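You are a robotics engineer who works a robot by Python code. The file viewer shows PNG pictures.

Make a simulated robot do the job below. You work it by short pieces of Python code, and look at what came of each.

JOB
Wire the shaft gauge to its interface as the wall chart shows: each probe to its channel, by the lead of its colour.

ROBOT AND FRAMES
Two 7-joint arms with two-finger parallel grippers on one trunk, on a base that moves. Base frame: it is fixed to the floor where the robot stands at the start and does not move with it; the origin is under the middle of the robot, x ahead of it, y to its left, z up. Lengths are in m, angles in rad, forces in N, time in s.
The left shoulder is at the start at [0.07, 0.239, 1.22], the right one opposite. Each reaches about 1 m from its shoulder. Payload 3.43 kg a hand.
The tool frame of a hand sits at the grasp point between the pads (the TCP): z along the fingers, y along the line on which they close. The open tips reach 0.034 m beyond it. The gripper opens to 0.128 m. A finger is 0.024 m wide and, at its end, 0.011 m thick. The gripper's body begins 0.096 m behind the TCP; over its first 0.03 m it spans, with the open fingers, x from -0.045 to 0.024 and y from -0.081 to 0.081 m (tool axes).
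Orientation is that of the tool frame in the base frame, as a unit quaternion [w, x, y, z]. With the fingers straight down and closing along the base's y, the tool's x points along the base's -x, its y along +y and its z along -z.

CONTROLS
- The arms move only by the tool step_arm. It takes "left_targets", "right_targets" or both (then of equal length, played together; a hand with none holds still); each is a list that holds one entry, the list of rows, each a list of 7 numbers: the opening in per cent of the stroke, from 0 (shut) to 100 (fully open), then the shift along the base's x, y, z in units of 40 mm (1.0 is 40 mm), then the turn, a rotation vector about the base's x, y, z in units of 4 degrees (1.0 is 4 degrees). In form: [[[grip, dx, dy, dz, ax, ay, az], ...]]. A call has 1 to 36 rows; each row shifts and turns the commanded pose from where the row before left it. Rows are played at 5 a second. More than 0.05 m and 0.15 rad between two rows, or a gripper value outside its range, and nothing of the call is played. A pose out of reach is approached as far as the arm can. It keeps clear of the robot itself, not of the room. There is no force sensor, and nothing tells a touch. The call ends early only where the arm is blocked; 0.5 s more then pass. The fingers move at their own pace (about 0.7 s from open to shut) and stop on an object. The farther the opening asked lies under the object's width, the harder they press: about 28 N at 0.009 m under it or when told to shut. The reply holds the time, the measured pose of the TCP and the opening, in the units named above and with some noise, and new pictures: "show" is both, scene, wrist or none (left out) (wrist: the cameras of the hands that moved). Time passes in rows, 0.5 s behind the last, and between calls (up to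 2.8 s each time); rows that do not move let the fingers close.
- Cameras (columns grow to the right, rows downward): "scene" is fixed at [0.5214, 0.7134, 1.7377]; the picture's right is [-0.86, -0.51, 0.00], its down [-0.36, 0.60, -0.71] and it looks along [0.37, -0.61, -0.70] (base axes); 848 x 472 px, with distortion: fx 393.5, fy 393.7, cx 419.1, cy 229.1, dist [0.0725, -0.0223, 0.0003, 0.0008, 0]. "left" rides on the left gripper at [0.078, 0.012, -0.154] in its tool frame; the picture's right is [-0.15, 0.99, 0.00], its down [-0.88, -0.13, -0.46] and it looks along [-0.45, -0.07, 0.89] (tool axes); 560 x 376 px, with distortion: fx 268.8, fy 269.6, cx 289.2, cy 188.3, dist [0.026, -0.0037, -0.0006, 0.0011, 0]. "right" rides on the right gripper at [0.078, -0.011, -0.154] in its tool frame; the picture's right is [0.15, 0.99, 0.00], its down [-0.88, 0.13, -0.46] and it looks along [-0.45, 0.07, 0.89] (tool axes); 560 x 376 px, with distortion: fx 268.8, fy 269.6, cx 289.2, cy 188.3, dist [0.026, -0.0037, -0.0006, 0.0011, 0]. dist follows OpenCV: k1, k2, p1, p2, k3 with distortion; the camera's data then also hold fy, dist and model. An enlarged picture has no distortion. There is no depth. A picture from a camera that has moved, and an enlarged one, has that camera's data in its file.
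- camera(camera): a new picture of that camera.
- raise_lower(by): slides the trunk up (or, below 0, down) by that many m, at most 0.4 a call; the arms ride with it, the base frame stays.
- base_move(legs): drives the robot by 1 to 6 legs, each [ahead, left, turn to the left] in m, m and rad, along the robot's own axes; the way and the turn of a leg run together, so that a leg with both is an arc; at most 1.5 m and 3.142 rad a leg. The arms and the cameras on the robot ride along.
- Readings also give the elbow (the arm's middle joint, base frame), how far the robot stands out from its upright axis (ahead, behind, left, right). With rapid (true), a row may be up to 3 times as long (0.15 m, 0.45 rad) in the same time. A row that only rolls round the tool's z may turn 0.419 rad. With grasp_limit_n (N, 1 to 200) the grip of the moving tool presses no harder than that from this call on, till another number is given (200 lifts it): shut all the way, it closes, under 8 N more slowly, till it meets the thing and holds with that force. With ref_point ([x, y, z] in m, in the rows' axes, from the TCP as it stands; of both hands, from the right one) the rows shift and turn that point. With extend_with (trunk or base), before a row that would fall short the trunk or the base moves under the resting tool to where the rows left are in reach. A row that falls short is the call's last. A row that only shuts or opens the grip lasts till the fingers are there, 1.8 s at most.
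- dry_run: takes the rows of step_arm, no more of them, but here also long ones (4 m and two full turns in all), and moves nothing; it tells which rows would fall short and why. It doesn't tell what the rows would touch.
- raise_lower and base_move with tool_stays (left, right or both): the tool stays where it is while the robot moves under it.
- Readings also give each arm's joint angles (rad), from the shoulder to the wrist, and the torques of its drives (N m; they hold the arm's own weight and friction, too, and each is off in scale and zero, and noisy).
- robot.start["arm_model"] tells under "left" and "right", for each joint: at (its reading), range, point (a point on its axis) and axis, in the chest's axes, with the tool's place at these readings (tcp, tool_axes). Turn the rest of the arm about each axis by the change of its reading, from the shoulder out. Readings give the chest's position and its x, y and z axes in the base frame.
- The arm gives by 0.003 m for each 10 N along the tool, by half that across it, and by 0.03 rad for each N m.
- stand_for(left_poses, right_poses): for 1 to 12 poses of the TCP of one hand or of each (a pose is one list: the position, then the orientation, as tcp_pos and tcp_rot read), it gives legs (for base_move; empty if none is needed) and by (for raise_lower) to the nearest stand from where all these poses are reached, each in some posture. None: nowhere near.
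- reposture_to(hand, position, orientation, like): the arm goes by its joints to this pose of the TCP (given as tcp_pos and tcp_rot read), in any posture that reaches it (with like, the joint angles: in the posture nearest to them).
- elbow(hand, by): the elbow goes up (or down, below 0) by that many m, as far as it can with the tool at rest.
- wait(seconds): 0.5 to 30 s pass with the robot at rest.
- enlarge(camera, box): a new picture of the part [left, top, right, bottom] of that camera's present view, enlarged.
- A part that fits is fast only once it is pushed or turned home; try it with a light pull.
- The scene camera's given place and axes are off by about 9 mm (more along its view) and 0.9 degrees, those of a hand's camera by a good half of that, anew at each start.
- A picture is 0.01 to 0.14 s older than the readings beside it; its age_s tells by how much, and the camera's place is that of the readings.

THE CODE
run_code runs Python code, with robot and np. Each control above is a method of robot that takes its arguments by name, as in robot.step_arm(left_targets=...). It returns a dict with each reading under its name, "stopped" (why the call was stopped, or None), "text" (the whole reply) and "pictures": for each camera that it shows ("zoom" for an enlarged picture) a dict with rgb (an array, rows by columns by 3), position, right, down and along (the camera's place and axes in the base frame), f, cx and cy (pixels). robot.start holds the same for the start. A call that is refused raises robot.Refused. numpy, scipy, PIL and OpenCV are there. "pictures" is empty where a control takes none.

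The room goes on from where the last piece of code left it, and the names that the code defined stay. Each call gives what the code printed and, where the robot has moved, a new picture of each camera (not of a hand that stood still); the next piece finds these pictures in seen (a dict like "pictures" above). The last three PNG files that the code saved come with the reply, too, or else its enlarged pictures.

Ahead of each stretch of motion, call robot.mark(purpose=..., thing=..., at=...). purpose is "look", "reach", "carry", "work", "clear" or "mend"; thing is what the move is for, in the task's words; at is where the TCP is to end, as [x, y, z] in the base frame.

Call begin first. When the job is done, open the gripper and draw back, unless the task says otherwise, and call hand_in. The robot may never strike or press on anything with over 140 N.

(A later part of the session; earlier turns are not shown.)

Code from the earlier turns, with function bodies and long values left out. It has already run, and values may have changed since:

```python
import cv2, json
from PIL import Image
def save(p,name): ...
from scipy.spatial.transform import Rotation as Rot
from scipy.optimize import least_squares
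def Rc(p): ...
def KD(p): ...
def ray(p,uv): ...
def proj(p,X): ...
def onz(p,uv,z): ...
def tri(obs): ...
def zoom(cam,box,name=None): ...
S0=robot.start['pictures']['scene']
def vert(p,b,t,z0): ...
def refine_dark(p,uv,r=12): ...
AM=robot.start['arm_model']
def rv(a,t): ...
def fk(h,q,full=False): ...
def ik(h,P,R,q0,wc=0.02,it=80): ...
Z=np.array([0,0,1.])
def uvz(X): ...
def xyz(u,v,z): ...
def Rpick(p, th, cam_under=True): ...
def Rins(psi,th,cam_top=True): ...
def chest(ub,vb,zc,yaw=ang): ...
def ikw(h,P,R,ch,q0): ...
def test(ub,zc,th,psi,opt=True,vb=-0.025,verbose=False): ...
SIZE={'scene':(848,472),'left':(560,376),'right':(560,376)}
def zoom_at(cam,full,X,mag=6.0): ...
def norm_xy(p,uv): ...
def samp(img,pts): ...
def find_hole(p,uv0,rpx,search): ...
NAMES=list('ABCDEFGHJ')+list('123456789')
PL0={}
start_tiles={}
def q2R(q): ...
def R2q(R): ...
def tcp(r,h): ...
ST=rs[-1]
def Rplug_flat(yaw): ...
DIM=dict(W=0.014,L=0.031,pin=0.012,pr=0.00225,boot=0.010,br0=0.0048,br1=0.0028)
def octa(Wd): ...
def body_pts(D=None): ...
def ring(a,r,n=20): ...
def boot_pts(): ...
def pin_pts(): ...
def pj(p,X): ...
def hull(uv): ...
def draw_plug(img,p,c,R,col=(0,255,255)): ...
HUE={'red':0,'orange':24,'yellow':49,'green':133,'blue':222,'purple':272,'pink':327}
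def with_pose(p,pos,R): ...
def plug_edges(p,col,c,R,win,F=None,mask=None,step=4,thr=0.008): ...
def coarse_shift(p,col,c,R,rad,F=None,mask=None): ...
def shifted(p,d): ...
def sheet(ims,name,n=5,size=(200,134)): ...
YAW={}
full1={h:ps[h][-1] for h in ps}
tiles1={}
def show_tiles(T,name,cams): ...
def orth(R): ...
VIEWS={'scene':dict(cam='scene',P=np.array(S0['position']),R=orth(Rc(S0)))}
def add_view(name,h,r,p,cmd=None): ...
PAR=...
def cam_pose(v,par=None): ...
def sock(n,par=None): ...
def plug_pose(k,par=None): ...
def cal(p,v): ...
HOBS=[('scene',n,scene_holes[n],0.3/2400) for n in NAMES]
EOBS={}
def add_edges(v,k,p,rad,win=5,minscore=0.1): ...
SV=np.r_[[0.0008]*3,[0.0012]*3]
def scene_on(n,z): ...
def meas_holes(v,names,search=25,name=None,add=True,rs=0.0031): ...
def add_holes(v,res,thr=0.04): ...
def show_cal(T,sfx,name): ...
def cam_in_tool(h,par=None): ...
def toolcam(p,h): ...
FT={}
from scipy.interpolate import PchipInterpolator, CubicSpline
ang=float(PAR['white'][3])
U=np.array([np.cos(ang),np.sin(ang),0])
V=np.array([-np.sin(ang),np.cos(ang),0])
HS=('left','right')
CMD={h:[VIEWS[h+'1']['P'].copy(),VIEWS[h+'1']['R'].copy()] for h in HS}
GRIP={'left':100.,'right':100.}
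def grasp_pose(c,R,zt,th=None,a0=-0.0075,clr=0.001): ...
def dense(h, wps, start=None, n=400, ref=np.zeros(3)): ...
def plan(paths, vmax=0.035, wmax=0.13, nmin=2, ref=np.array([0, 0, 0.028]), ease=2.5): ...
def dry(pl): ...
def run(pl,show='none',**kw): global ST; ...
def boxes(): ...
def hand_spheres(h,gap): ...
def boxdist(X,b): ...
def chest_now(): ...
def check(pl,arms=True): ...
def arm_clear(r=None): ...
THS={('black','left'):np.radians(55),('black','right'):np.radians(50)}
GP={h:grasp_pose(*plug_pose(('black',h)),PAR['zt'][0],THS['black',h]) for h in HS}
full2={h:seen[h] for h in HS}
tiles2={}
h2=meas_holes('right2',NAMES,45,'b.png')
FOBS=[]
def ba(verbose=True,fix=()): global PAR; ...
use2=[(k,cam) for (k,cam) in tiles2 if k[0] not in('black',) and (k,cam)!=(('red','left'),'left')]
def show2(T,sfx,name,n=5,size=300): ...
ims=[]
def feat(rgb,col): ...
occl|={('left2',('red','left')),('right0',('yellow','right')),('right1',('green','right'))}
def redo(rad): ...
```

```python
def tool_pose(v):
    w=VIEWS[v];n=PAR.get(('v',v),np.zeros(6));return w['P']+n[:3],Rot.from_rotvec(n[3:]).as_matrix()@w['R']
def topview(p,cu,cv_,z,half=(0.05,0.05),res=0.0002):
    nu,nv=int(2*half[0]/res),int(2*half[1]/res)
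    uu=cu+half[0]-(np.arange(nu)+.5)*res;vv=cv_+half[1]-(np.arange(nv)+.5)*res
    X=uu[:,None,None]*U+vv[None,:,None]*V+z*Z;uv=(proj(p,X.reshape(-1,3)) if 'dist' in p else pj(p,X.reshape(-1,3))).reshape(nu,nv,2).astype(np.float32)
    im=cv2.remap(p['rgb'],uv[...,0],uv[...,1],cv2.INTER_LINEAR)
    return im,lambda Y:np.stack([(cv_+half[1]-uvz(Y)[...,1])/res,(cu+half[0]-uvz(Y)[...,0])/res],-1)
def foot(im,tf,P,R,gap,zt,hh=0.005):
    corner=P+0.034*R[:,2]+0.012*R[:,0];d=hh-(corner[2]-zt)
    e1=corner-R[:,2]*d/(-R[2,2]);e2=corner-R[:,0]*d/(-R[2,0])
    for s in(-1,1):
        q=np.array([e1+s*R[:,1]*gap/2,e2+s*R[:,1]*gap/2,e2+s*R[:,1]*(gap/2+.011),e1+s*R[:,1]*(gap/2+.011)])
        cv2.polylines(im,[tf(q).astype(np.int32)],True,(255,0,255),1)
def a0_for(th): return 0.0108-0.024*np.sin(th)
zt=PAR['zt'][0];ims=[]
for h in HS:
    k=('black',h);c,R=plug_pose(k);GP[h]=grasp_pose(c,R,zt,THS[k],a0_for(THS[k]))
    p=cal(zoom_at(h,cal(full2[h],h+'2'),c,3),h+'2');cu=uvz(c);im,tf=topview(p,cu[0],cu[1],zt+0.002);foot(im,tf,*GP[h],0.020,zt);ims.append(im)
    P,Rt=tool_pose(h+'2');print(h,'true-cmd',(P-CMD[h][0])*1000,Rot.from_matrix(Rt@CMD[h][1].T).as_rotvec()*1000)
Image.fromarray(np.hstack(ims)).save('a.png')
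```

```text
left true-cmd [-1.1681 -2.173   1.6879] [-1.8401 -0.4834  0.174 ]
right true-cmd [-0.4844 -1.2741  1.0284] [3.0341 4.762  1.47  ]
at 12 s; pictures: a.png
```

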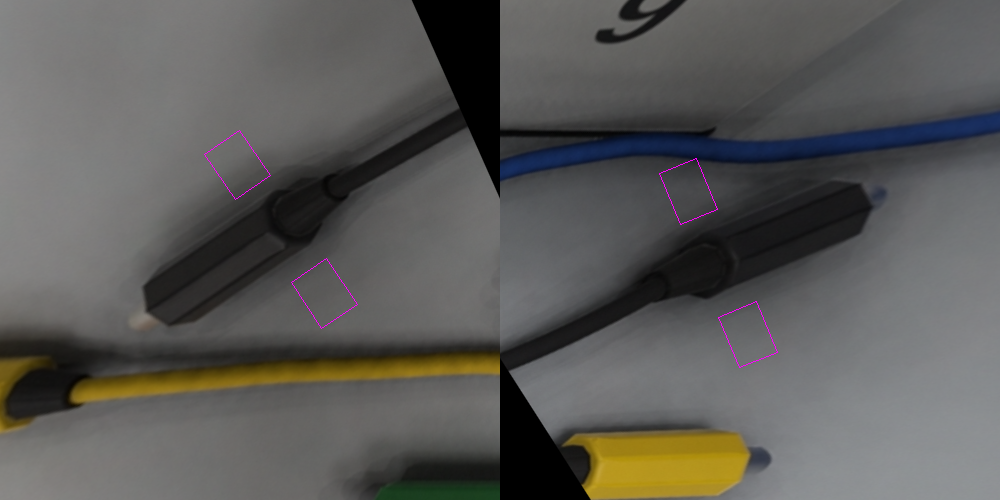

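```python
for h in HS: CMD[h]=list(tool_pose(h+'2'))
G20=20/1.28
pl=plan({h:[((GP[h][0]+CMD[h][0])/2*[0,0,1]+GP[h][0]*[1,1,0],GP[h][1],G20),(GP[h][0],GP[h][1],G20)] for h in HS},vmax=0.02,ease=2);check(pl)
r=run(pl)
def snap(name=None):
    global NV
    NV+=1;out={}
    for h in HS:
        p=robot.camera(camera=h)['pictures'][h];v=f'{h}{NV}';add_view(v,h,ST,p);out[h]=v
    return out
NV=2
vs=snap();tiles3={(('black',h),h):zoom_at(h,cal(VIEWS[vs[h]]['full'],vs[h]),plug_pose(('black',h))[0],6) for h in HS}
show2(tiles3,'3','a.png',2,376)
zoom_at('scene',cal(S0,'scene'),plug_pose(('black','left'))[0]);save(zoom_at('scene',cal(S0,'scene'),plug_pose(('black','left'))[0]),'b.png')
```

```text
{'l table': (np.float64(1.8), 'row', 6, 'pt', 2), 'r table': (np.float64(1.8), 'row', 6, 'pt', 2), 'r white': (np.float64(5.8), 'row', 4, 'pt', 29), 'hands': (99, 'row', 0)}
left rows 6 err mm [-0.3  1.2 -0.8] mrad [ 2.  -2.7  0.8] gap 0.0196 elbow [0.669 0.298 1.2  ] q [1.555, 0.255, -1.993, 1.012, -1.508, 1.789, -0.251]
right rows 6 err mm [ 0.1  0.2 -1. ] mrad [-0.8 -4.5 -4. ] gap 0.0196 elbow [ 0.669 -0.367  1.187] q [1.52, 0.33, -1.908, 1.501, -2.075, 1.738, -0.717]
at 13 s; pictures: scene, right, left, a.png, b.png
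```

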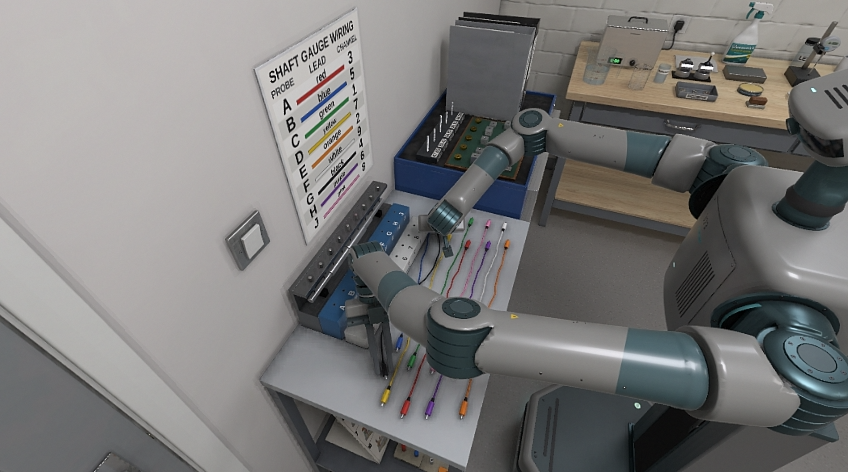

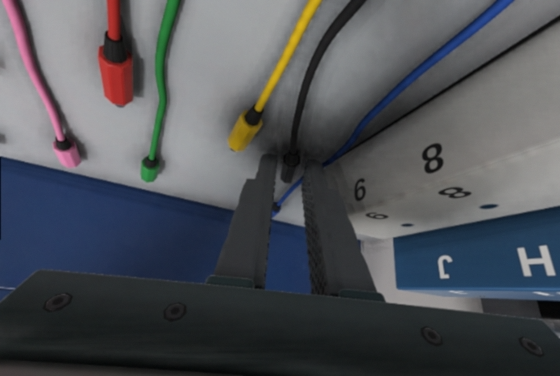

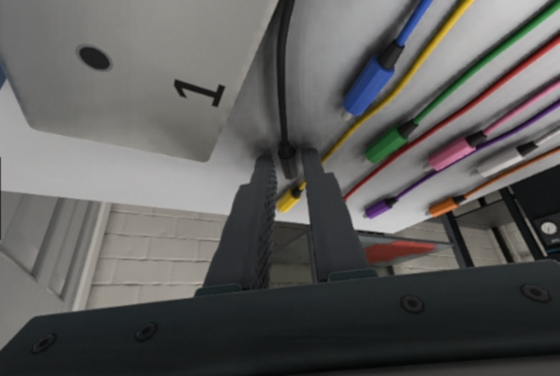

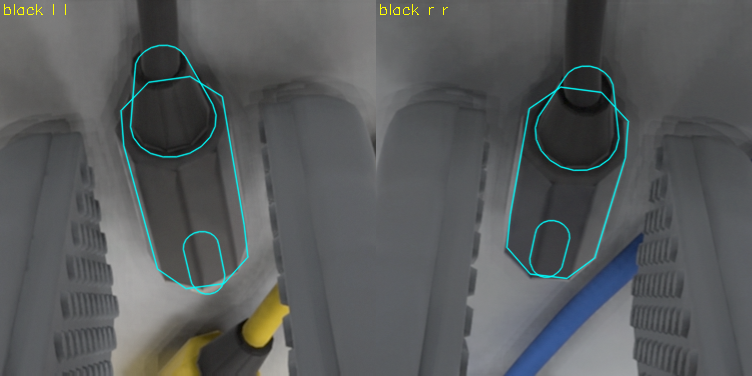

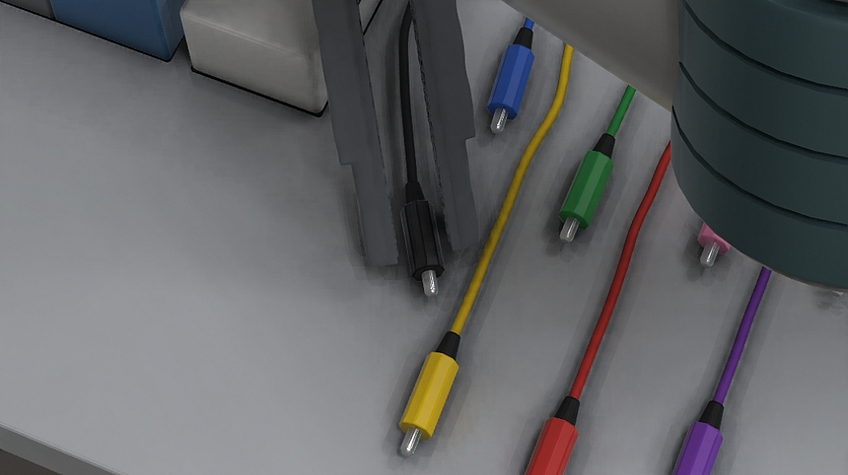

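```python
def soft(r): return np.sign(r)*np.sqrt(2*(np.sqrt(1+r*r)-1)+1e-18)
LYING=set(PL0)
def finger_mask(p,h,gap,grow=0.0008):
    q=toolcam(p,h);m=np.zeros(p['rgb'].shape[:2],np.uint8)
    for s in(-1,1):
        for za,zb_,t in((.034,.0,.013),(.005,-.09,.024)):
            pts=np.array([[x,s*(gap/2+y),z] for x in(-.012-grow,.012+grow) for y in(-grow*.3,t) for z in(za+grow,zb_)])
            cv2.fillConvexPoly(m,np.clip(hull(pj(q,pts)),-2e4,2e4).astype(np.int32),1)
    pts=np.array([[x,y,z] for x in(-.02,.024) for y in(-.081,.081) for z in(-.094,-.1)])
    cv2.fillConvexPoly(m,np.clip(hull(pj(q,pts)),-2e4,2e4).astype(np.int32),1)
    return m
def vis_pt(v,X,margin=10):
    w=VIEWS[v];f=cal(w['full'],v);uv=proj(f,X)[0]
    if (X-f['position'])@f['along']<0.04 or not(margin<uv[0]<560-margin and margin<uv[1]<376-margin): return False
    return not finger_mask(w['full'],w['cam'],ST[w['cam']+'_finger_gap'])[int(uv[1]),int(uv[0])]
def solve_view(v,E,H):
    S=np.array([DIM['L'],DIM['W'],DIM['W']])
    def f(x,raw=False):
        par=dict(PAR);par['v',v]=x;P,R=cam_pose(v,par);out=[x/SV/1.3];inf={}
        for k,(um,n,xy,ff) in E.items():
            c0,Rp=plug_pose(k);c=(c0+(um*S)@Rp.T-P)@R;e=((c[:,:2]/c[:,2:]-xy)*n).sum(1)+PAR['bias'][0]/ff
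            out.append(soft(e*c[:,2]/0.00025)*np.sqrt(min(1,8/len(e))));inf[k[0]]=round(float(np.sqrt(np.mean((e*c[:,2])**2)))*1000,2)
        for n,xy in H.items():
            c=(sock(n)-P)@R;e=(c[:2]/c[2]-xy)*c[2];out.append(soft(e/0.00008));inf[n]=round(float(np.linalg.norm(e))*1000,2)
        return inf if raw else np.concatenate(out)
    s=least_squares(f,PAR.get(('v',v),np.zeros(6)),x_scale=SV);PAR['v',v]=s.x
    return f(s.x,True),np.sqrt(np.diag(np.linalg.inv(s.jac.T@s.jac)))
USED=set()
TILES={}
def localize(v,plugs=True,holes=True,skip=(),name=None,quiet=False):
    h=VIEWS[v]['cam'];E={};H={};T={}
    if plugs:
        for k in LYING:
            if k[0]in('black','white') or k in skip: continue
            c,R=plug_pose(k)
            if all(vis_pt(v,c+R[:,0]*a,14) for a in(-.016,0,.016)): T[k]=zoom_at(h,cal(VIEWS[v]['full'],v),c,4.5)
    hs={}
    if holes:
        f=cal(VIEWS[v]['full'],v)
        ns=[n for n in NAMES if n not in USED and vis_pt(v,sock(n)) and (f['position']-sock(n))[2]/np.linalg.norm(f['position']-sock(n))>0.4]
        hs=meas_holes(v,ns,30,name)
        for n,x in hs.items():
            if x[3]<0.035 and 5.9<x[2][1]<11 and x[2][0]>3: H[n]=x[0]
    for rad in(40,10):
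        for k,p in T.items():
            if add_edges(v,k,p,rad,5,0.18): E[k]=EOBS.pop((v,k))
        inf,sd=solve_view(v,E,H)
    VIEWS[v]['E']=E;VIEWS[v]['H']={n:hs[n] for n in H}
    if not quiet: print(v,(PAR['v',v]*1000).round(1),'sd',(sd*1000).round(2),inf)
    return tool_pose(v)
INH={}
for h in HS:
    P,R=localize(vs[h]);c,Rp=plug_pose(('black',h));INH[h]=(R.T@(c-P),R.T@Rp)
    corner=P+0.034*R[:,2]+0.012*R[:,0]
    print(h,'true-cmd',((P-CMD[h][0])*1000).round(1),(Rot.from_matrix(R@CMD[h][1].T).as_rotvec()*1000).round(1),'corner',(Rp.T@(corner-c)*1000).round(1),'in hand',INH[h][0]*1000,INH[h][1][:,0])
def grip(gs,**kw):
    global ST
    r=robot.step_arm(**{h+'_targets':[[[g,0,0,0,0,0,0]]] for h,g in gs.items()},show='none',**kw);ST=r;GRIP.update(gs)
    print({h:r[h+'_finger_gap'] for h in gs},r['stopped']);return r
grip({'left':0.,'right':0.})
ims=[]
for h in HS:
    p=zoom_at(h,toolcam(VIEWS[vs[h]]['full'],h),INH[h][0],6);im=(255*(p['rgb']/255.)**0.6).astype(np.uint8)
    c=INH[h][0].copy();c[1]=0;draw_plug(im,toolcam(p,h),c,INH[h][1]);ims.append(im)
Image.fromarray(np.hstack(ims)).save('a.png')
```

```text
left3 [ 0.2  0.3 -0.1 -2.  -0.1  2.2] sd [0.06 0.14 0.13 1.18 0.72 0.77] {'yellow': 0.47, 'green': 0.51, 'orange': 0.21, 'blue': 0.52, '1': 0.06}
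left true-cmd [-0.4  1.6 -0.5] [ 0.8 -2.9  4.1] corner [-7.5 -0.9 -5.2] in hand [ 2.8451  0.8075 34.0073] [-0.8199 -0.0041  0.5725]
right3 [-0.3  1.2  0.3  0.1 -0.1 -0.9] sd [0.1  0.37 0.21 1.32 1.5  1.02] {'yellow': 0.21, 'green': 0.31, 'red': 0.18}
right true-cmd [-0.2  1.3 -0.3] [-1.5 -5.9 -4.3] corner [-8.6  0.6 -5. ] in hand [ 2.1981 -0.5243 35.7876] [-0.7632  0.0043  0.6461]
{'left': 0.0115, 'right': 0.0113} None
at 14 s; pictures: scene, right, left, a.png
```

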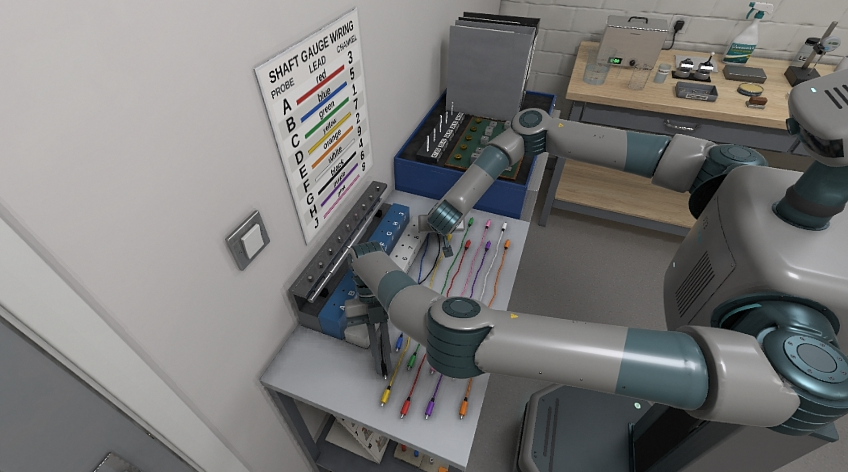

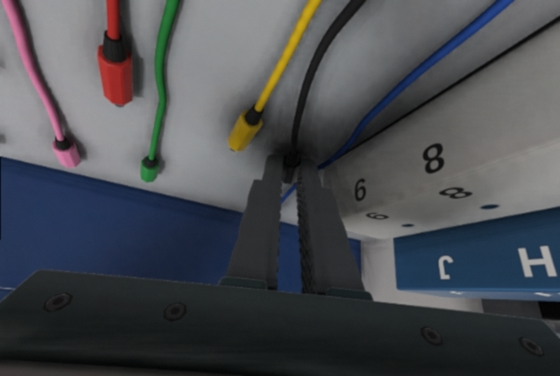

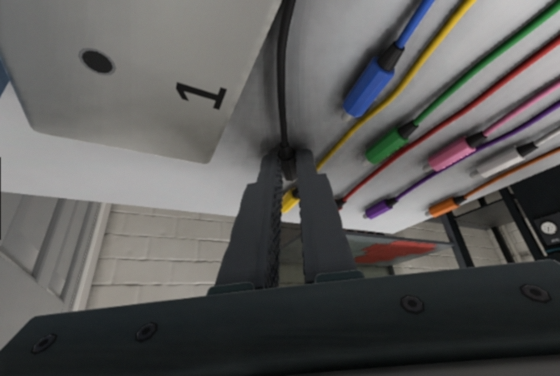

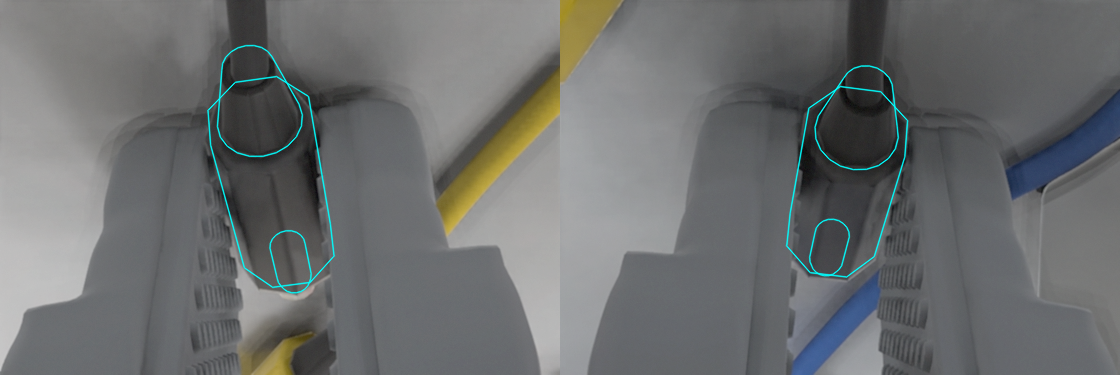

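```python
DIM['boot']=0.009;DIM['br0']=0.0045
for h in HS:
    CMD[h]=list(tool_pose(vs[h]));c,Rp=INH[h];c=c.copy();c[1]=0;a=Rp[:,0].copy();a[1]=0;a/=np.linalg.norm(a);s=np.array([0,np.sign(Rp[1,1]),0.]);INH[h]=(c,np.array([a,s,np.cross(a,s)]).T)
TIP=0.0138+0.010
SG={'left':1,'right':-1}
def plug_down(psi):
    f=U*np.cos(psi)+V*np.sin(psi);a=-Z;k=-f;return np.array([a,np.cross(k,a),k]).T
def tool_for(h,c,Rp):
    R=Rp@INH[h][1].T;return c-R@INH[h][0],R
def slerp(R0,R1,f): return Rot.from_rotvec(Rot.from_matrix(R1@R0.T).as_rotvec()*f).as_matrix()@R0
def via(h,u,v,z,R,g=0.): return (xyz(u,v,z)-R@INH[h][0],R,g)
def predict_arm(pl,step=2):
    c,Rb=chest_now()
    for h in pl:
        q=np.array(ST[h+'_joint angles']);rg=np.array(AM[h]['range']);mm=9;cl=9
        for P,R in zip(pl[h]['P'],pl[h]['R']):
            Pc,Rc_=Rb.T@(P-c),Rb.T@R
            for it in range(6):
                p,r_,pts,axs=fk(h,q,True);e=np.r_[Pc-p,0.3*Rot.from_matrix(Rc_@r_.T).as_rotvec()];J=np.vstack([np.cross(axs,p-pts).T,0.3*axs.T])
                q=q+J.T@np.linalg.solve(J@J.T+1e-5*np.eye(6),e)
            pts=uvz(c+fk(h,q,True)[2]@Rb.T);seg=np.linspace(pts[3],pts[5],12)
            cl=min(cl,(boxdist(seg,boxes()['cab'])-np.linspace(.07,.055,12)).min());mm=min(mm,np.minimum(q-rg[:,0],rg[:,1]-q).min())
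        print(h,'pred q',q.round(2),'elbow',pts[3].round(3),'min margin',round(mm,2),'cab',round(cl,3))
PSI={'left':-np.radians(35),'right':np.radians(35)}
TGT={'left':'4','right':'G'}
Rf={h:tool_for(h,np.zeros(3),plug_down(PSI[h]))[1] for h in HS}
Rq=lambda h,f:slerp(CMD[h][1],Rf[h],f)
paths={'left':[via('left',.851,.235,.895,Rq('left',.06)),via('left',.85,.16,.945,Rq('left',.5)),via('left',.865,.075,.94,Rq('left',1))],
       'right':[via('right',.882,-.24,.895,Rq('right',.06)),via('right',.87,-.19,.955,Rq('right',.5)),via('right',.895,-.135,.97,Rq('right',1))]}
pl=plan(paths,vmax=0.03);print(len(pl['left']['rows']));check(pl);dry(pl);predict_arm(pl)
p2={h:paths[h]+[(*tool_for(h,sock(TGT[h])+Z*(TIP+.008),plug_down(PSI[h])),0.)] for h in HS};pl2=plan(p2,vmax=0.03);check(pl2);predict_arm(pl2);dry(pl2)
```

```text
19
{'l table': (np.float64(1.2), 'row', 0, 'pt', 27), 'r table': (np.float64(1.5), 'row', 0, 'pt', 3), 'r white': (np.float64(9.5), 'row', 0, 'pt', 29), 'hands': (100, 'row', 0)}
every row is in reach
left pred q [ 1.29  0.82 -1.58  2.08 -2.61  0.79  1.01] elbow [0.551 0.512 1.131] min margin 0.22 cab 0.46
right pred q [ 1.17  0.8  -1.24  2.   -2.29  0.98  0.65] elbow [ 0.557 -0.546  1.103] min margin 0.26 cab 0.051
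{'l table': (np.float64(1.2), 'row', 0, 'pt', 27), 'r table': (np.float64(1.5), 'row', 0, 'pt', 3), 'r white': (np.float64(9.5), 'row', 0, 'pt', 29), 'hands': (100, 'row', 0)}
left pred q [ 1.33  0.63 -1.6   1.77 -2.51  0.69  0.92] elbow [0.602 0.448 1.13 ] min margin 0.22 cab 0.46
right pred q [ 1.25  0.6  -1.27  1.55 -2.14  0.85  0.4 ] elbow [ 0.614 -0.474  1.11 ] min margin 0.26 cab 0.044
every row is in reach
at 14 s; pictures: scene
```

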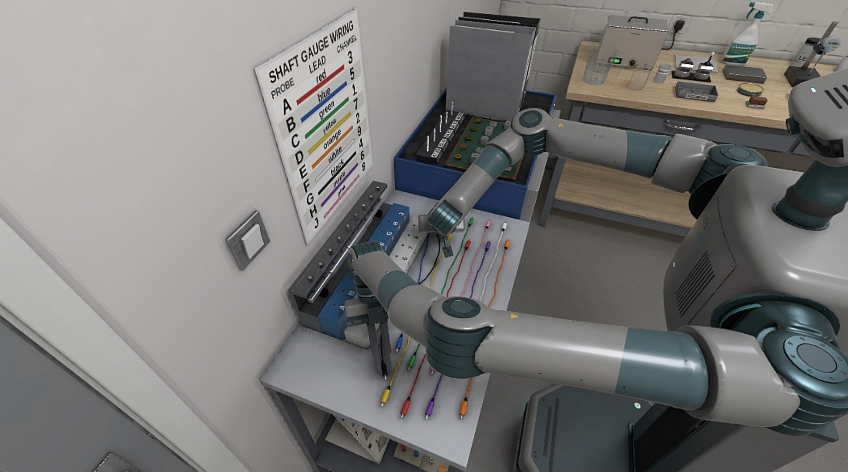

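```python
robot.mark(purpose='carry',thing='black lead',at=[float(x) for x in pl2['left']['P'][-1]])
r=run(pl);arm_clear()
vs=snap()
def inhand_tiles(name='a.png',mag=6,g=0.6):
    ims=[];T={}
    for h in HS:
        if h not in INH: continue
        p=zoom_at(h,toolcam(full1[h],h),INH[h][0],mag);T[h]=p;im=(255*(p['rgb']/255.)**g).astype(np.uint8);im2=im.copy()
        draw_plug(im2,toolcam(p,h),*INH[h]);ims.append(np.vstack([im,im2]))
    Image.fromarray(np.hstack(ims)).save(name);return T
inhand_tiles();zoom('scene',[320,200,480,350],'b.png')
```

```text
left rows 19 err mm [-1.3 -1.3  0.1] mrad [0.8 1.7 4.4] gap 0.0116 elbow [0.547 0.51  1.134] q [1.283, 0.824, -1.571, 2.096, -2.623, 0.81, 1.016]
right rows 19 err mm [-0.2 -1.  -0.5] mrad [-2.8 -3.2  1.1] gap 0.0113 elbow [ 0.556 -0.55   1.104] q [1.169, 0.81, -1.246, 2.014, -2.307, 0.979, 0.66]
left forearm to cabinet 0.543; right forearm to cabinet 0.055;
at 18 s; pictures: scene, right, left, a.png, b.png
```

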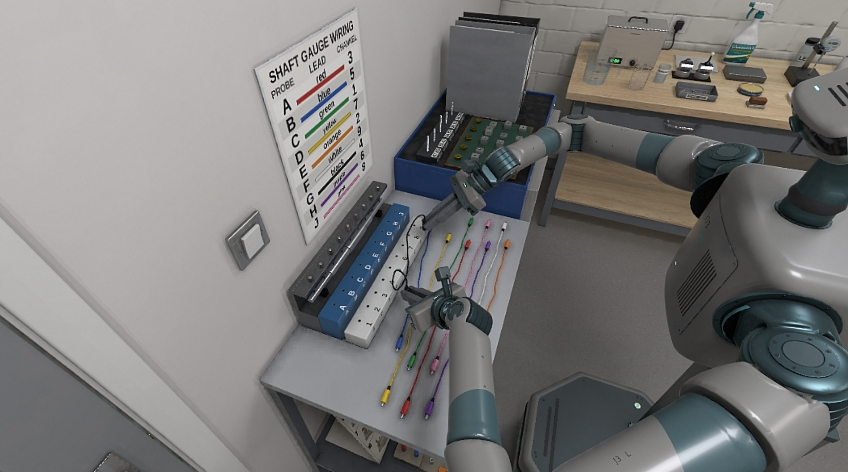

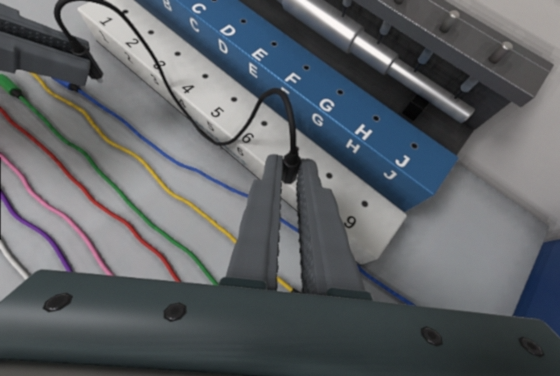

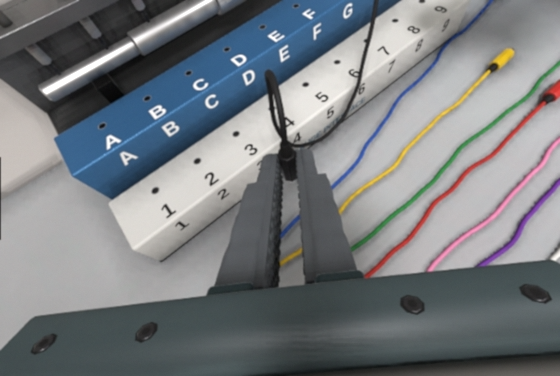

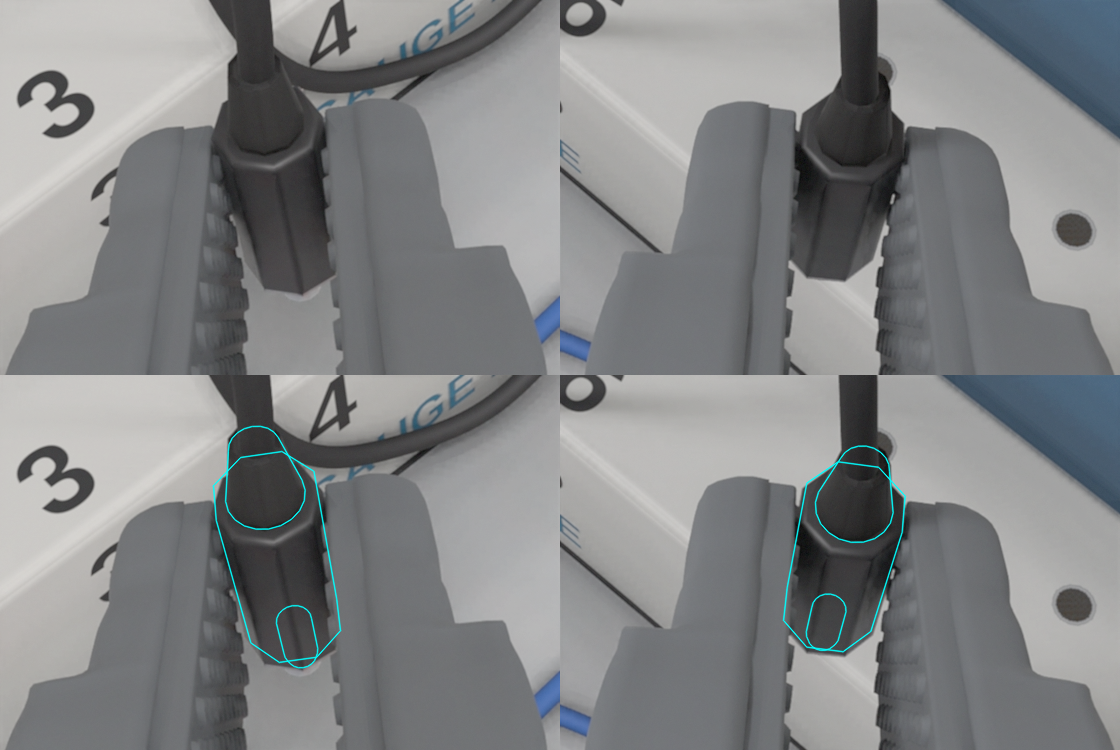

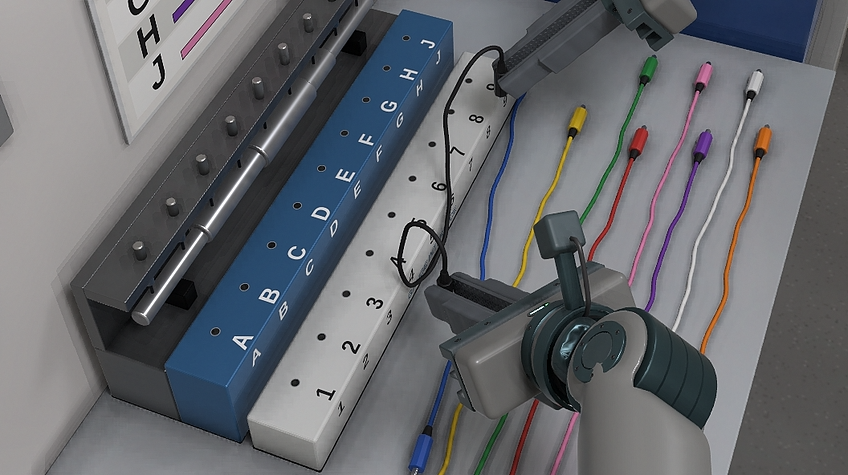

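```python
LYING-={('black','left'),('black','right')}
for h in HS:
    P,R=localize(vs[h],name='abc'[h=='right']+'.png');print(h,'true-cmd',((P-CMD[h][0])*1000).round(1),(Rot.from_matrix(R@CMD[h][1].T).as_rotvec()*1000).round(1))
fl,fr=[cal(VIEWS[vs[h]]['full'],vs[h]) for h in HS]
sZ=cal(zoom('scene',[320,200,480,350]),'scene')
def poly(pts,n=200):
    pts=np.array(pts,float);s=np.r_[0,np.cumsum(np.linalg.norm(np.diff(pts,axis=0),axis=1))];return CubicSpline(s,pts)(np.linspace(0,s[-1],n))
curve_s=poly([(503,60),(492,47),(468,62),(450,105),(447,160),(444,215),(436,258),(415,286),(403,270),(404,235),(420,224),(438,242),(444,275)])
for uv in [(293,125),(280,90),(262,100),(248,123),(222,143),(200,125),(185,100),(150,45),(110,5),(60,5)]:
    c=[(max(tri([(fr,uv),(sZ,x)])[1]),i) for i,x in enumerate(curve_s)]
    e=np.array([x[0] for x in c]);loc=[i for i in range(1,199) if e[i]<e[i-1] and e[i]<=e[i+1] and e[i]<0.002]
    print(uv,[(i,uvz(tri([(fr,uv),(sZ,curve_s[i])])[0]).round(3).tolist()) for i in loc])
```

```text
left4 [ 0.1  0.2 -0.1 -1.5 -0.2 -2.8] sd [0.09 0.1  0.19 0.46 1.06 0.47] {'yellow': 0.27, 'A': 0.06, 'B': 0.09, 'C': 0.08, 'D': 0.03, 'E': 0.03, '1': 0.09, '2': 0.1, '3': 0.09, '5': 0.03, '6': 0.04, '8': 0.11}
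left true-cmd [-1.6 -1.   0.1] [-0.7  3.2  0.2]
right4 [ 0.1 -0.1  0.3  0.1  2.4 -0.5] sd [0.13 0.09 0.19 0.63 1.06 0.45] {'D': 0.07, 'E': 0.05, 'F': 0.11, 'G': 0.11, 'H': 0.06, 'J': 0.06, '2': 0.03, '3': 0.03, '4': 0.06, '5': 0.08, '6': 0.09, '8': 0.1, '9': 0.13}
right true-cmd [-0.4 -1.3  0.3] [-3.1 -0.8  0.2]
(293, 125) [(6, [0.897, -0.13, 1.014]), (41, [0.931, -0.11, 0.96])]
(280, 90) [(14, [0.903, -0.113, 1.024]), (25, [0.916, -0.104, 1.007])]
(262, 100) [(4, [0.888, -0.113, 1.029]), (45, [0.922, -0.084, 0.977])]
(248, 123) [(67, [0.919, -0.069, 0.935])]
(222, 143) [(105, [0.911, -0.034, 0.871]), (136, [0.93, -0.006, 0.817]), (182, [0.914, -0.029, 0.862])]
(200, 125) [(107, [0.903, -0.014, 0.893]), (136, [0.919, 0.016, 0.849]), (183, [0.905, -0.009, 0.886])]
(185, 100) [(93, [0.898, -0.01, 0.934]), (142, [0.918, 0.031, 0.882]), (178, [0.904, 0.004, 0.916])]
(150, 45) [(76, [0.891, -0.001, 0.99]), (157, [0.913, 0.048, 0.947]), (165, [0.908, 0.038, 0.956])]
(110, 5) [(75, [0.884, 0.016, 1.013]), (161, [0.901, 0.064, 0.98])]
(60, 5) [(107, [0.868, 0.063, 0.995]), (135, [0.876, 0.1, 0.972]), (183, [0.87, 0.069, 0.991])]
at 18 s; pictures: a.png, b.png
```

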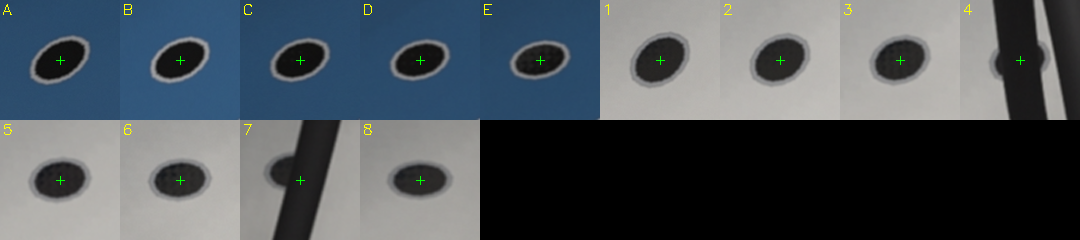

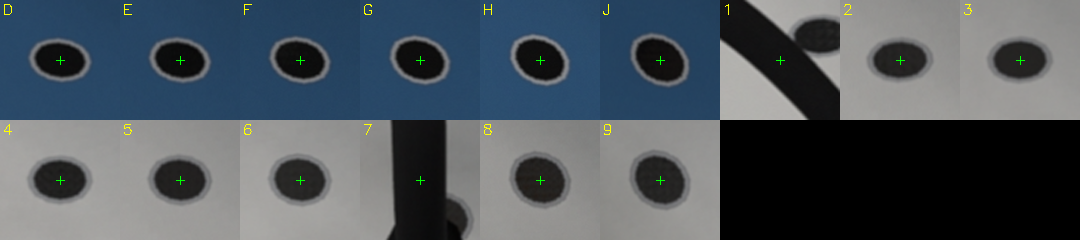

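```python
OTHER={'left':'right','right':'left'}
def held_world(h,v=None):
    P,R=tool_pose(v or vs[h]);return P+R@INH[h][0],R@INH[h][1]
def cross_views(name='a.png',hs=HS,size=260):
    ims=[]
    for h in hs:
        c,R=held_world(h)
        for cam,v in((OTHER[h],vs[OTHER[h]]),('scene','scene')):
            f=cal(VIEWS[v]['full'] if cam!='scene' else S0,v);uv=proj(f,c)[0]
            if not(0<uv[0]<SIZE[cam][0] and 0<uv[1]<SIZE[cam][1]): continue
            p=cal(zoom_at(cam,f,c+R[:,0]*0.004,6),v);im=(255*(p['rgb']/255.)**0.7).astype(np.uint8);im2=im.copy();draw_plug(im2,p,c,R);u=tuple(pj(p,c+R[:,0]*0.004)[0])
            s=size if cam!='scene' else size//2
            ims.append(np.vstack([cv2.resize(cv2.getRectSubPix(i,(s,s),u),(360,360),interpolation=cv2.INTER_CUBIC) for i in(im,im2)]))
    Image.fromarray(np.hstack(ims)).save(name)
cross_views()
```

```text
at 18 s; pictures: a.png
```

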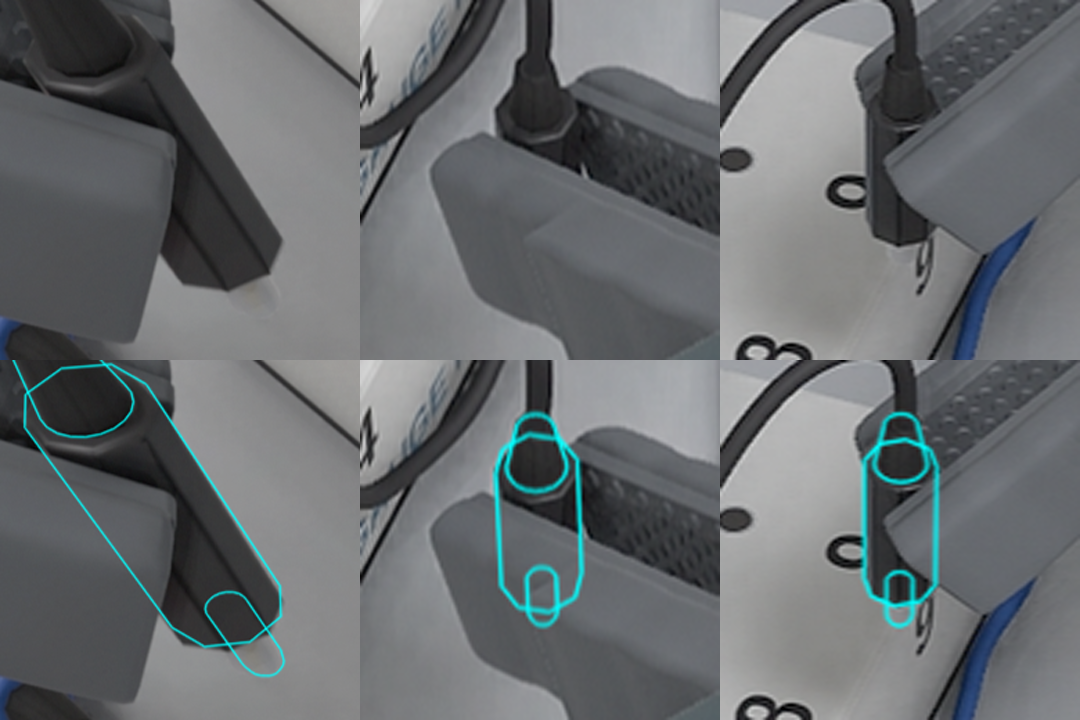

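```python
for h in HS: CMD[h]=list(tool_pose(vs[h]))
def hover(h,hgt): return (*tool_for(h,sock(TGT[h])+Z*(TIP+hgt),plug_down(PSI[h])),0.)
pl=plan({h:[hover(h,.006)] for h in HS},vmax=0.025,ease=2);check(pl);predict_arm(pl)
r=run(pl);arm_clear()
vs=snap()
def tip_err(h):
    c,R=held_world(h);t=c+R[:,0]*TIP;return uvz(t-sock(TGT[h]))*1000,uvz(R[:,0])[:2]*1000
for h in HS:
    P,R=localize(vs[h],plugs=False);print(h,'true-cmd',((P-CMD[h][0])*1000).round(1),'tip',tip_err(h))
inhand_tiles();cross_views('b.png');zoom('scene',[330,200,450,320],'c.png')
```

```text
{'l white': (np.float64(18.4), 'row', 8, 'pt', 0), 'l blue': (np.float64(19.9), 'row', 8, 'pt', 3), 'hands': (129, 'row', 8)}
left pred q [ 1.32  0.63 -1.6   1.76 -2.52  0.68  0.92] elbow [0.601 0.447 1.131] min margin 0.25 cab 0.498
right pred q [ 1.25  0.59 -1.28  1.54 -2.15  0.84  0.4 ] elbow [ 0.613 -0.473  1.111] min margin 0.51 cab 0.046
left rows 8 err mm [ 0.2 -0.1 -0.8] mrad [ 7.5 -5.4  1.5] gap 0.0116 elbow [0.601 0.449 1.135] q [1.326, 0.634, -1.606, 1.78, -2.543, 0.693, 0.937]
right rows 8 err mm [ 0.3  0.2 -0.6] mrad [-4.3 -1.8  3.1] gap 0.0113 elbow [ 0.611 -0.474  1.113] q [1.25, 0.6, -1.279, 1.56, -2.154, 0.848, 0.408]
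left forearm to cabinet 0.497; right forearm to cabinet 0.048; 
left5 [ 0.4  0.6  1.  -2.   0.3 -2.2] sd [0.06 0.06 0.1  0.36 1.05 0.36] {'A': 0.06, 'B': 0.02, 'C': 0.02, 'D': 0.03, 'E': 0.04, 'F': 0.02, 'G': 0.01, '2': 0.16, '5': 0.04, '7': 0.02, '8': 0.05, '9': 0.03}
left true-cmd [ 0.6  0.1 -0.5] tip (array([0.711 , 0.1414, 5.5253]), array([3.9322, 4.1408]))
right5 [ 0.3  0.1  0.1  0.6  2.7 -1.5] sd [0.07 0.05 0.11 0.48 0.77 0.26] {'B': 0.03, 'C': 0.02, 'D': 0.05, 'E': 0.07, 'F': 0.04, 'J': 0.03, '1': 0.03, '2': 0.04, '4': 0.01, '5': 0.09, '6': 0.04}
right true-cmd [ 0.8  0.2 -0. ] tip (array([ 0.7048, -0.0415,  5.8632]), array([-1.2789, -4.0597]))
at 20 s; pictures: scene, right, left, a.png, b.png, c.png
```

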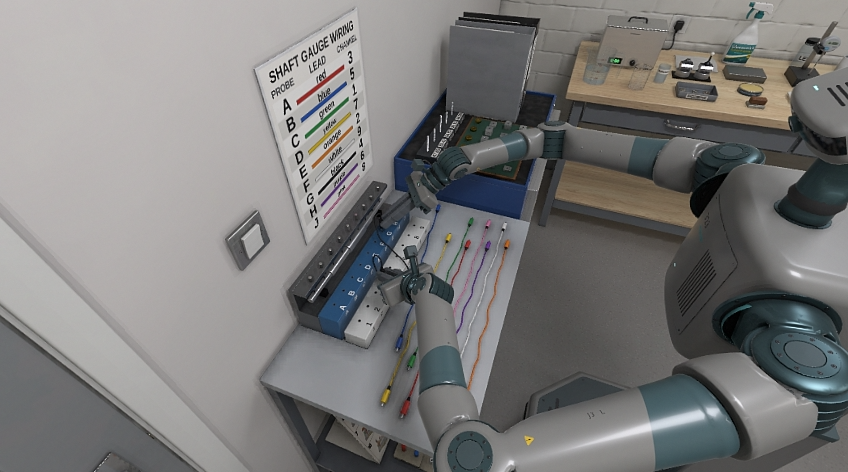

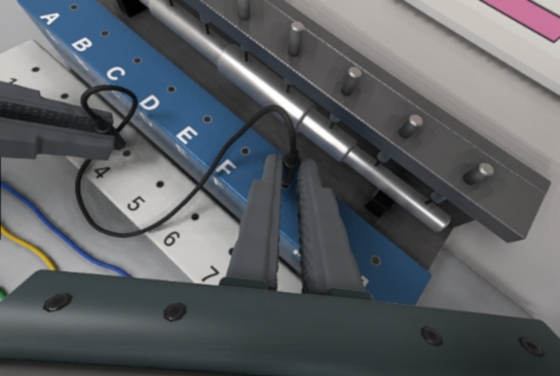

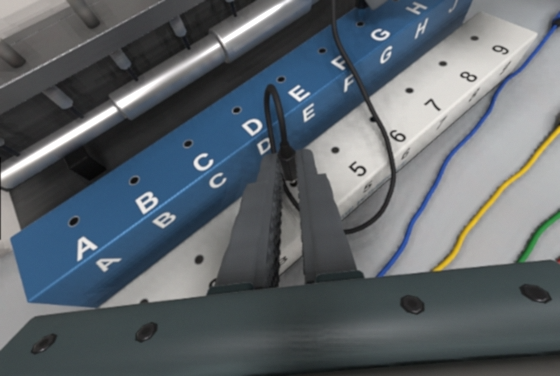

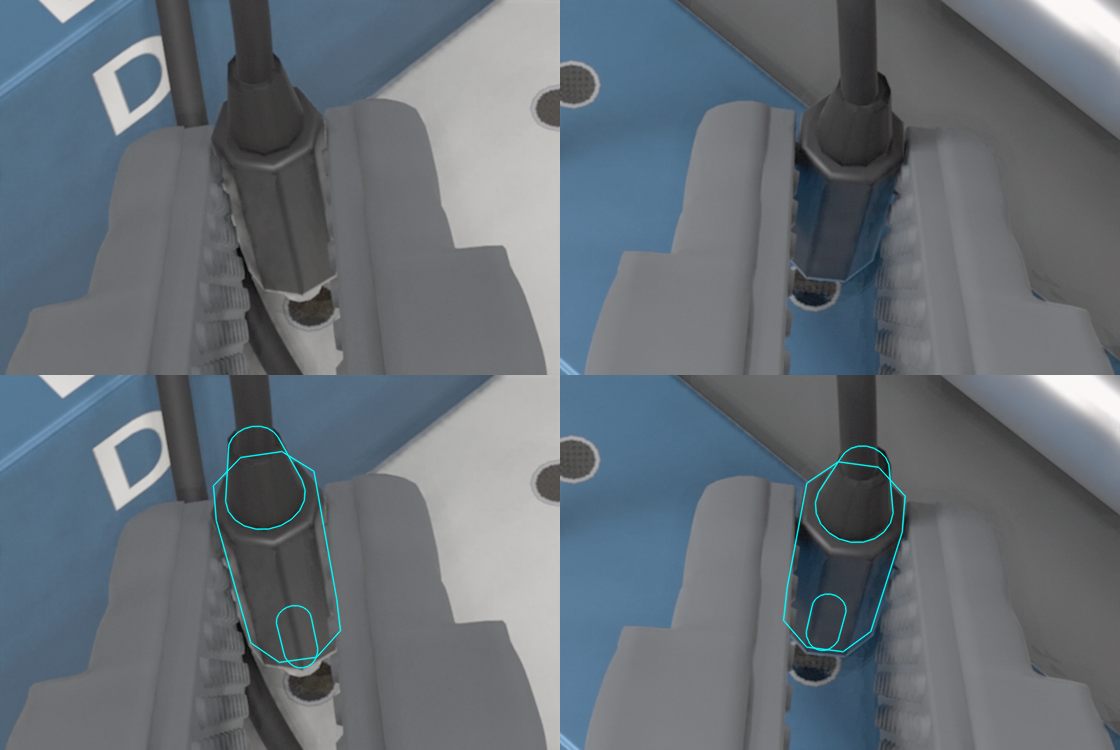

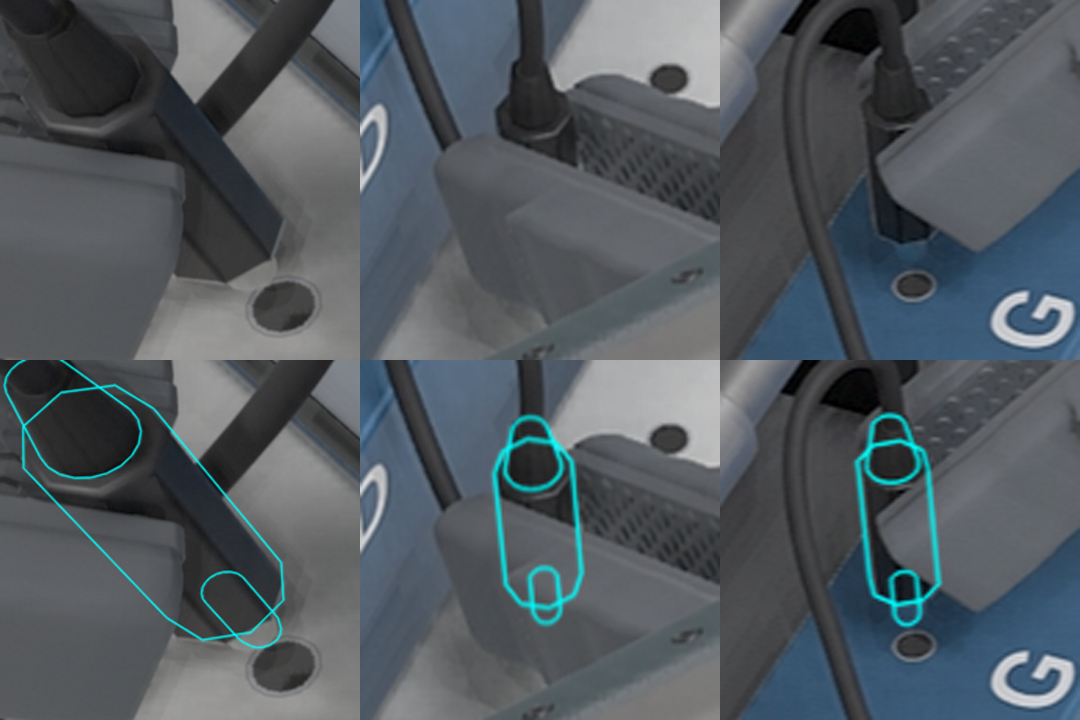

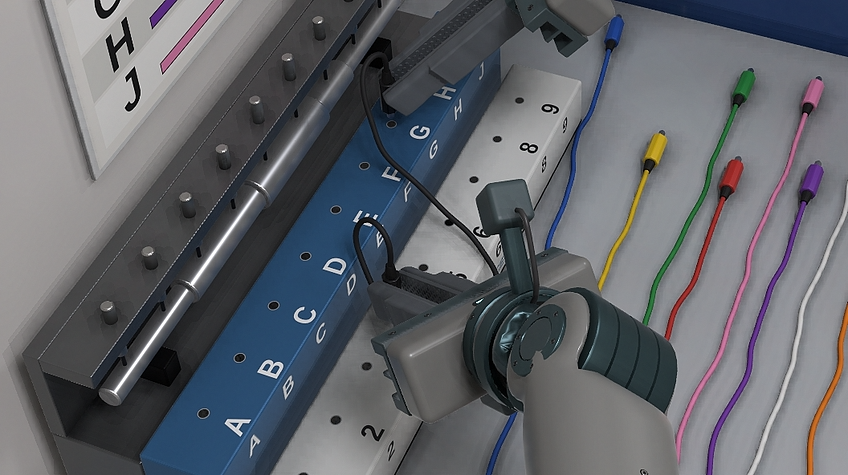

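```python
fl,fr=[cal(VIEWS[vs[h]]['full'],vs[h]) for h in HS]
pL=cal(zoom_at('left',fl,sock('4')+Z*0.005,3.5),vs['left']);pR=cal(zoom_at('right',fr,sock('4')-U*0.02,2.5),vs['right'])
Image.fromarray(np.hstack([(255*(p['rgb']/255.)**0.7).astype(np.uint8) for p in(pL,pR)])).save('a.png')
zL=cal(zoom_at('left',toolcam(full1['left'],'left'),INH['left'][0],6),vs['left'])
zw=PAR['white'][2]
for uv in[(250,275),(265,330),(288,372)]: print([uvz(onz(zL,uv,zw+d)-sock('4')).round(4)*1000 for d in(.002,.008)])
P,R=CMD['left'];Pd=P-Z*0.016
for y in(-.017,-.006,.006,.017): print('corner',uvz(Pd+R@[-.012,y,.034]-sock('4'))*1000)
```

```text
[array([8.5, 3.5, 2. ]), array([5.2, 5. , 8. ])]
[array([0.5, 7.4, 2. ]), array([-2.4,  8.8,  8. ])]
[array([-6.4,  9.1,  2. ]), array([-9.1, 10.5,  8. ])]
corner [ 2.7845 18.8034  1.6322]
corner [-3.5248  9.7927  1.6322]
corner [-10.4077  -0.0371   1.6322]
corner [-16.7171  -9.0478   1.6322]
at 20 s; pictures: a.png
```

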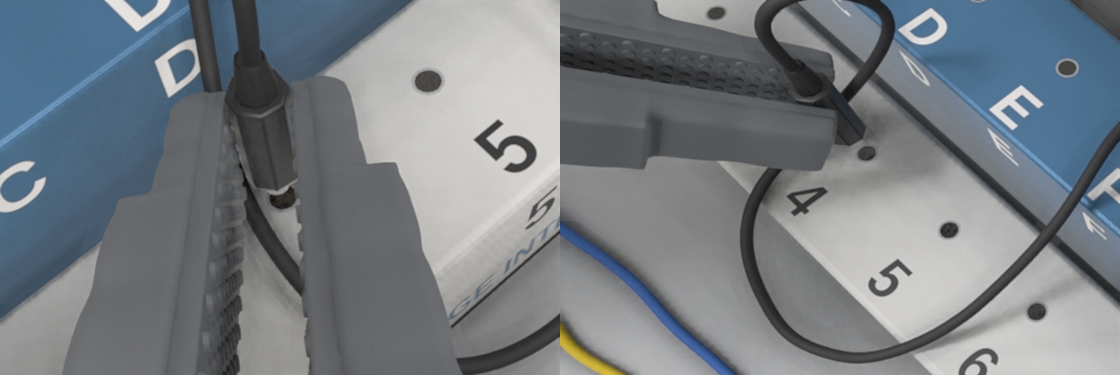

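```python
for h in HS:
    c,Rp=INH[h];INH[h]=(c+Rp[:,2]*0.0004,Rp);CMD[h]=list(tool_pose(vs[h]))
def at_depth(h,d,keepR=True):
    R=CMD[h][1];tip=INH[h][0]+INH[h][1][:,0]*TIP
    return (sock(TGT[h])-Z*d-R@tip,R,GRIP[h])
robot.mark(purpose='work',thing='black lead',at=[float(x) for x in at_depth('left',.01)[0]])
pl=plan({h:[at_depth(h,-.002),at_depth(h,.005)] for h in HS},vmax=0.004,ease=1)
r=run(pl)
vs=snap()
for h in HS:
    P,R=localize(vs[h],plugs=False,quiet=True);print(h,'true-cmd',(uvz(P-CMD[h][0])*1000).round(1),'tip',tip_err(h),ST[h+'_joint torques'])
inhand_tiles();cross_views('b.png')
fl,fr=[cal(VIEWS[vs[h]]['full'],vs[h]) for h in HS]
pL=cal(zoom_at('left',fl,sock('4')+Z*0.005,3.5),vs['left']);pR=cal(zoom_at('right',fr,sock('4')-U*0.02,2.5),vs['right'])
Image.fromarray(np.hstack([(255*(p['rgb']/255.)**0.7).astype(np.uint8) for p in(pL,pR)])).save('c.png')
```

```text
left rows 4 err mm [-0.2 -0.9  1.7] mrad [-0.8 -5.9  3.4] gap 0.0116 elbow [0.596 0.448 1.122] q [1.304, 0.63, -1.597, 1.77, -2.566, 0.684, 0.939]
right rows 4 err mm [-0.4  1.4  0.8] mrad [ 4.3 -8.4  2.6] gap 0.0113 elbow [ 0.612 -0.474  1.108] q [1.23, 0.6, -1.279, 1.553, -2.166, 0.826, 0.403]
left true-cmd [ 0.1 -0.3  2.2] tip (array([ 0.3276, -0.3662, -2.6236]), array([8.6475, 1.5008])) [22.7, -1.36, 7.34, 2.45, -0.3, -0.21, 0.18]
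right true-cmd [-0.2 -0.2  1.8] tip (array([ 0.0496,  0.0111, -2.9839]), array([ 4.5411, -0.0218])) [25.91, 4.23, 9.86, 2.29, 0.01, 0.05, -0.06]
at 22 s; pictures: scene, right, left, a.png, b.png, c.png
```

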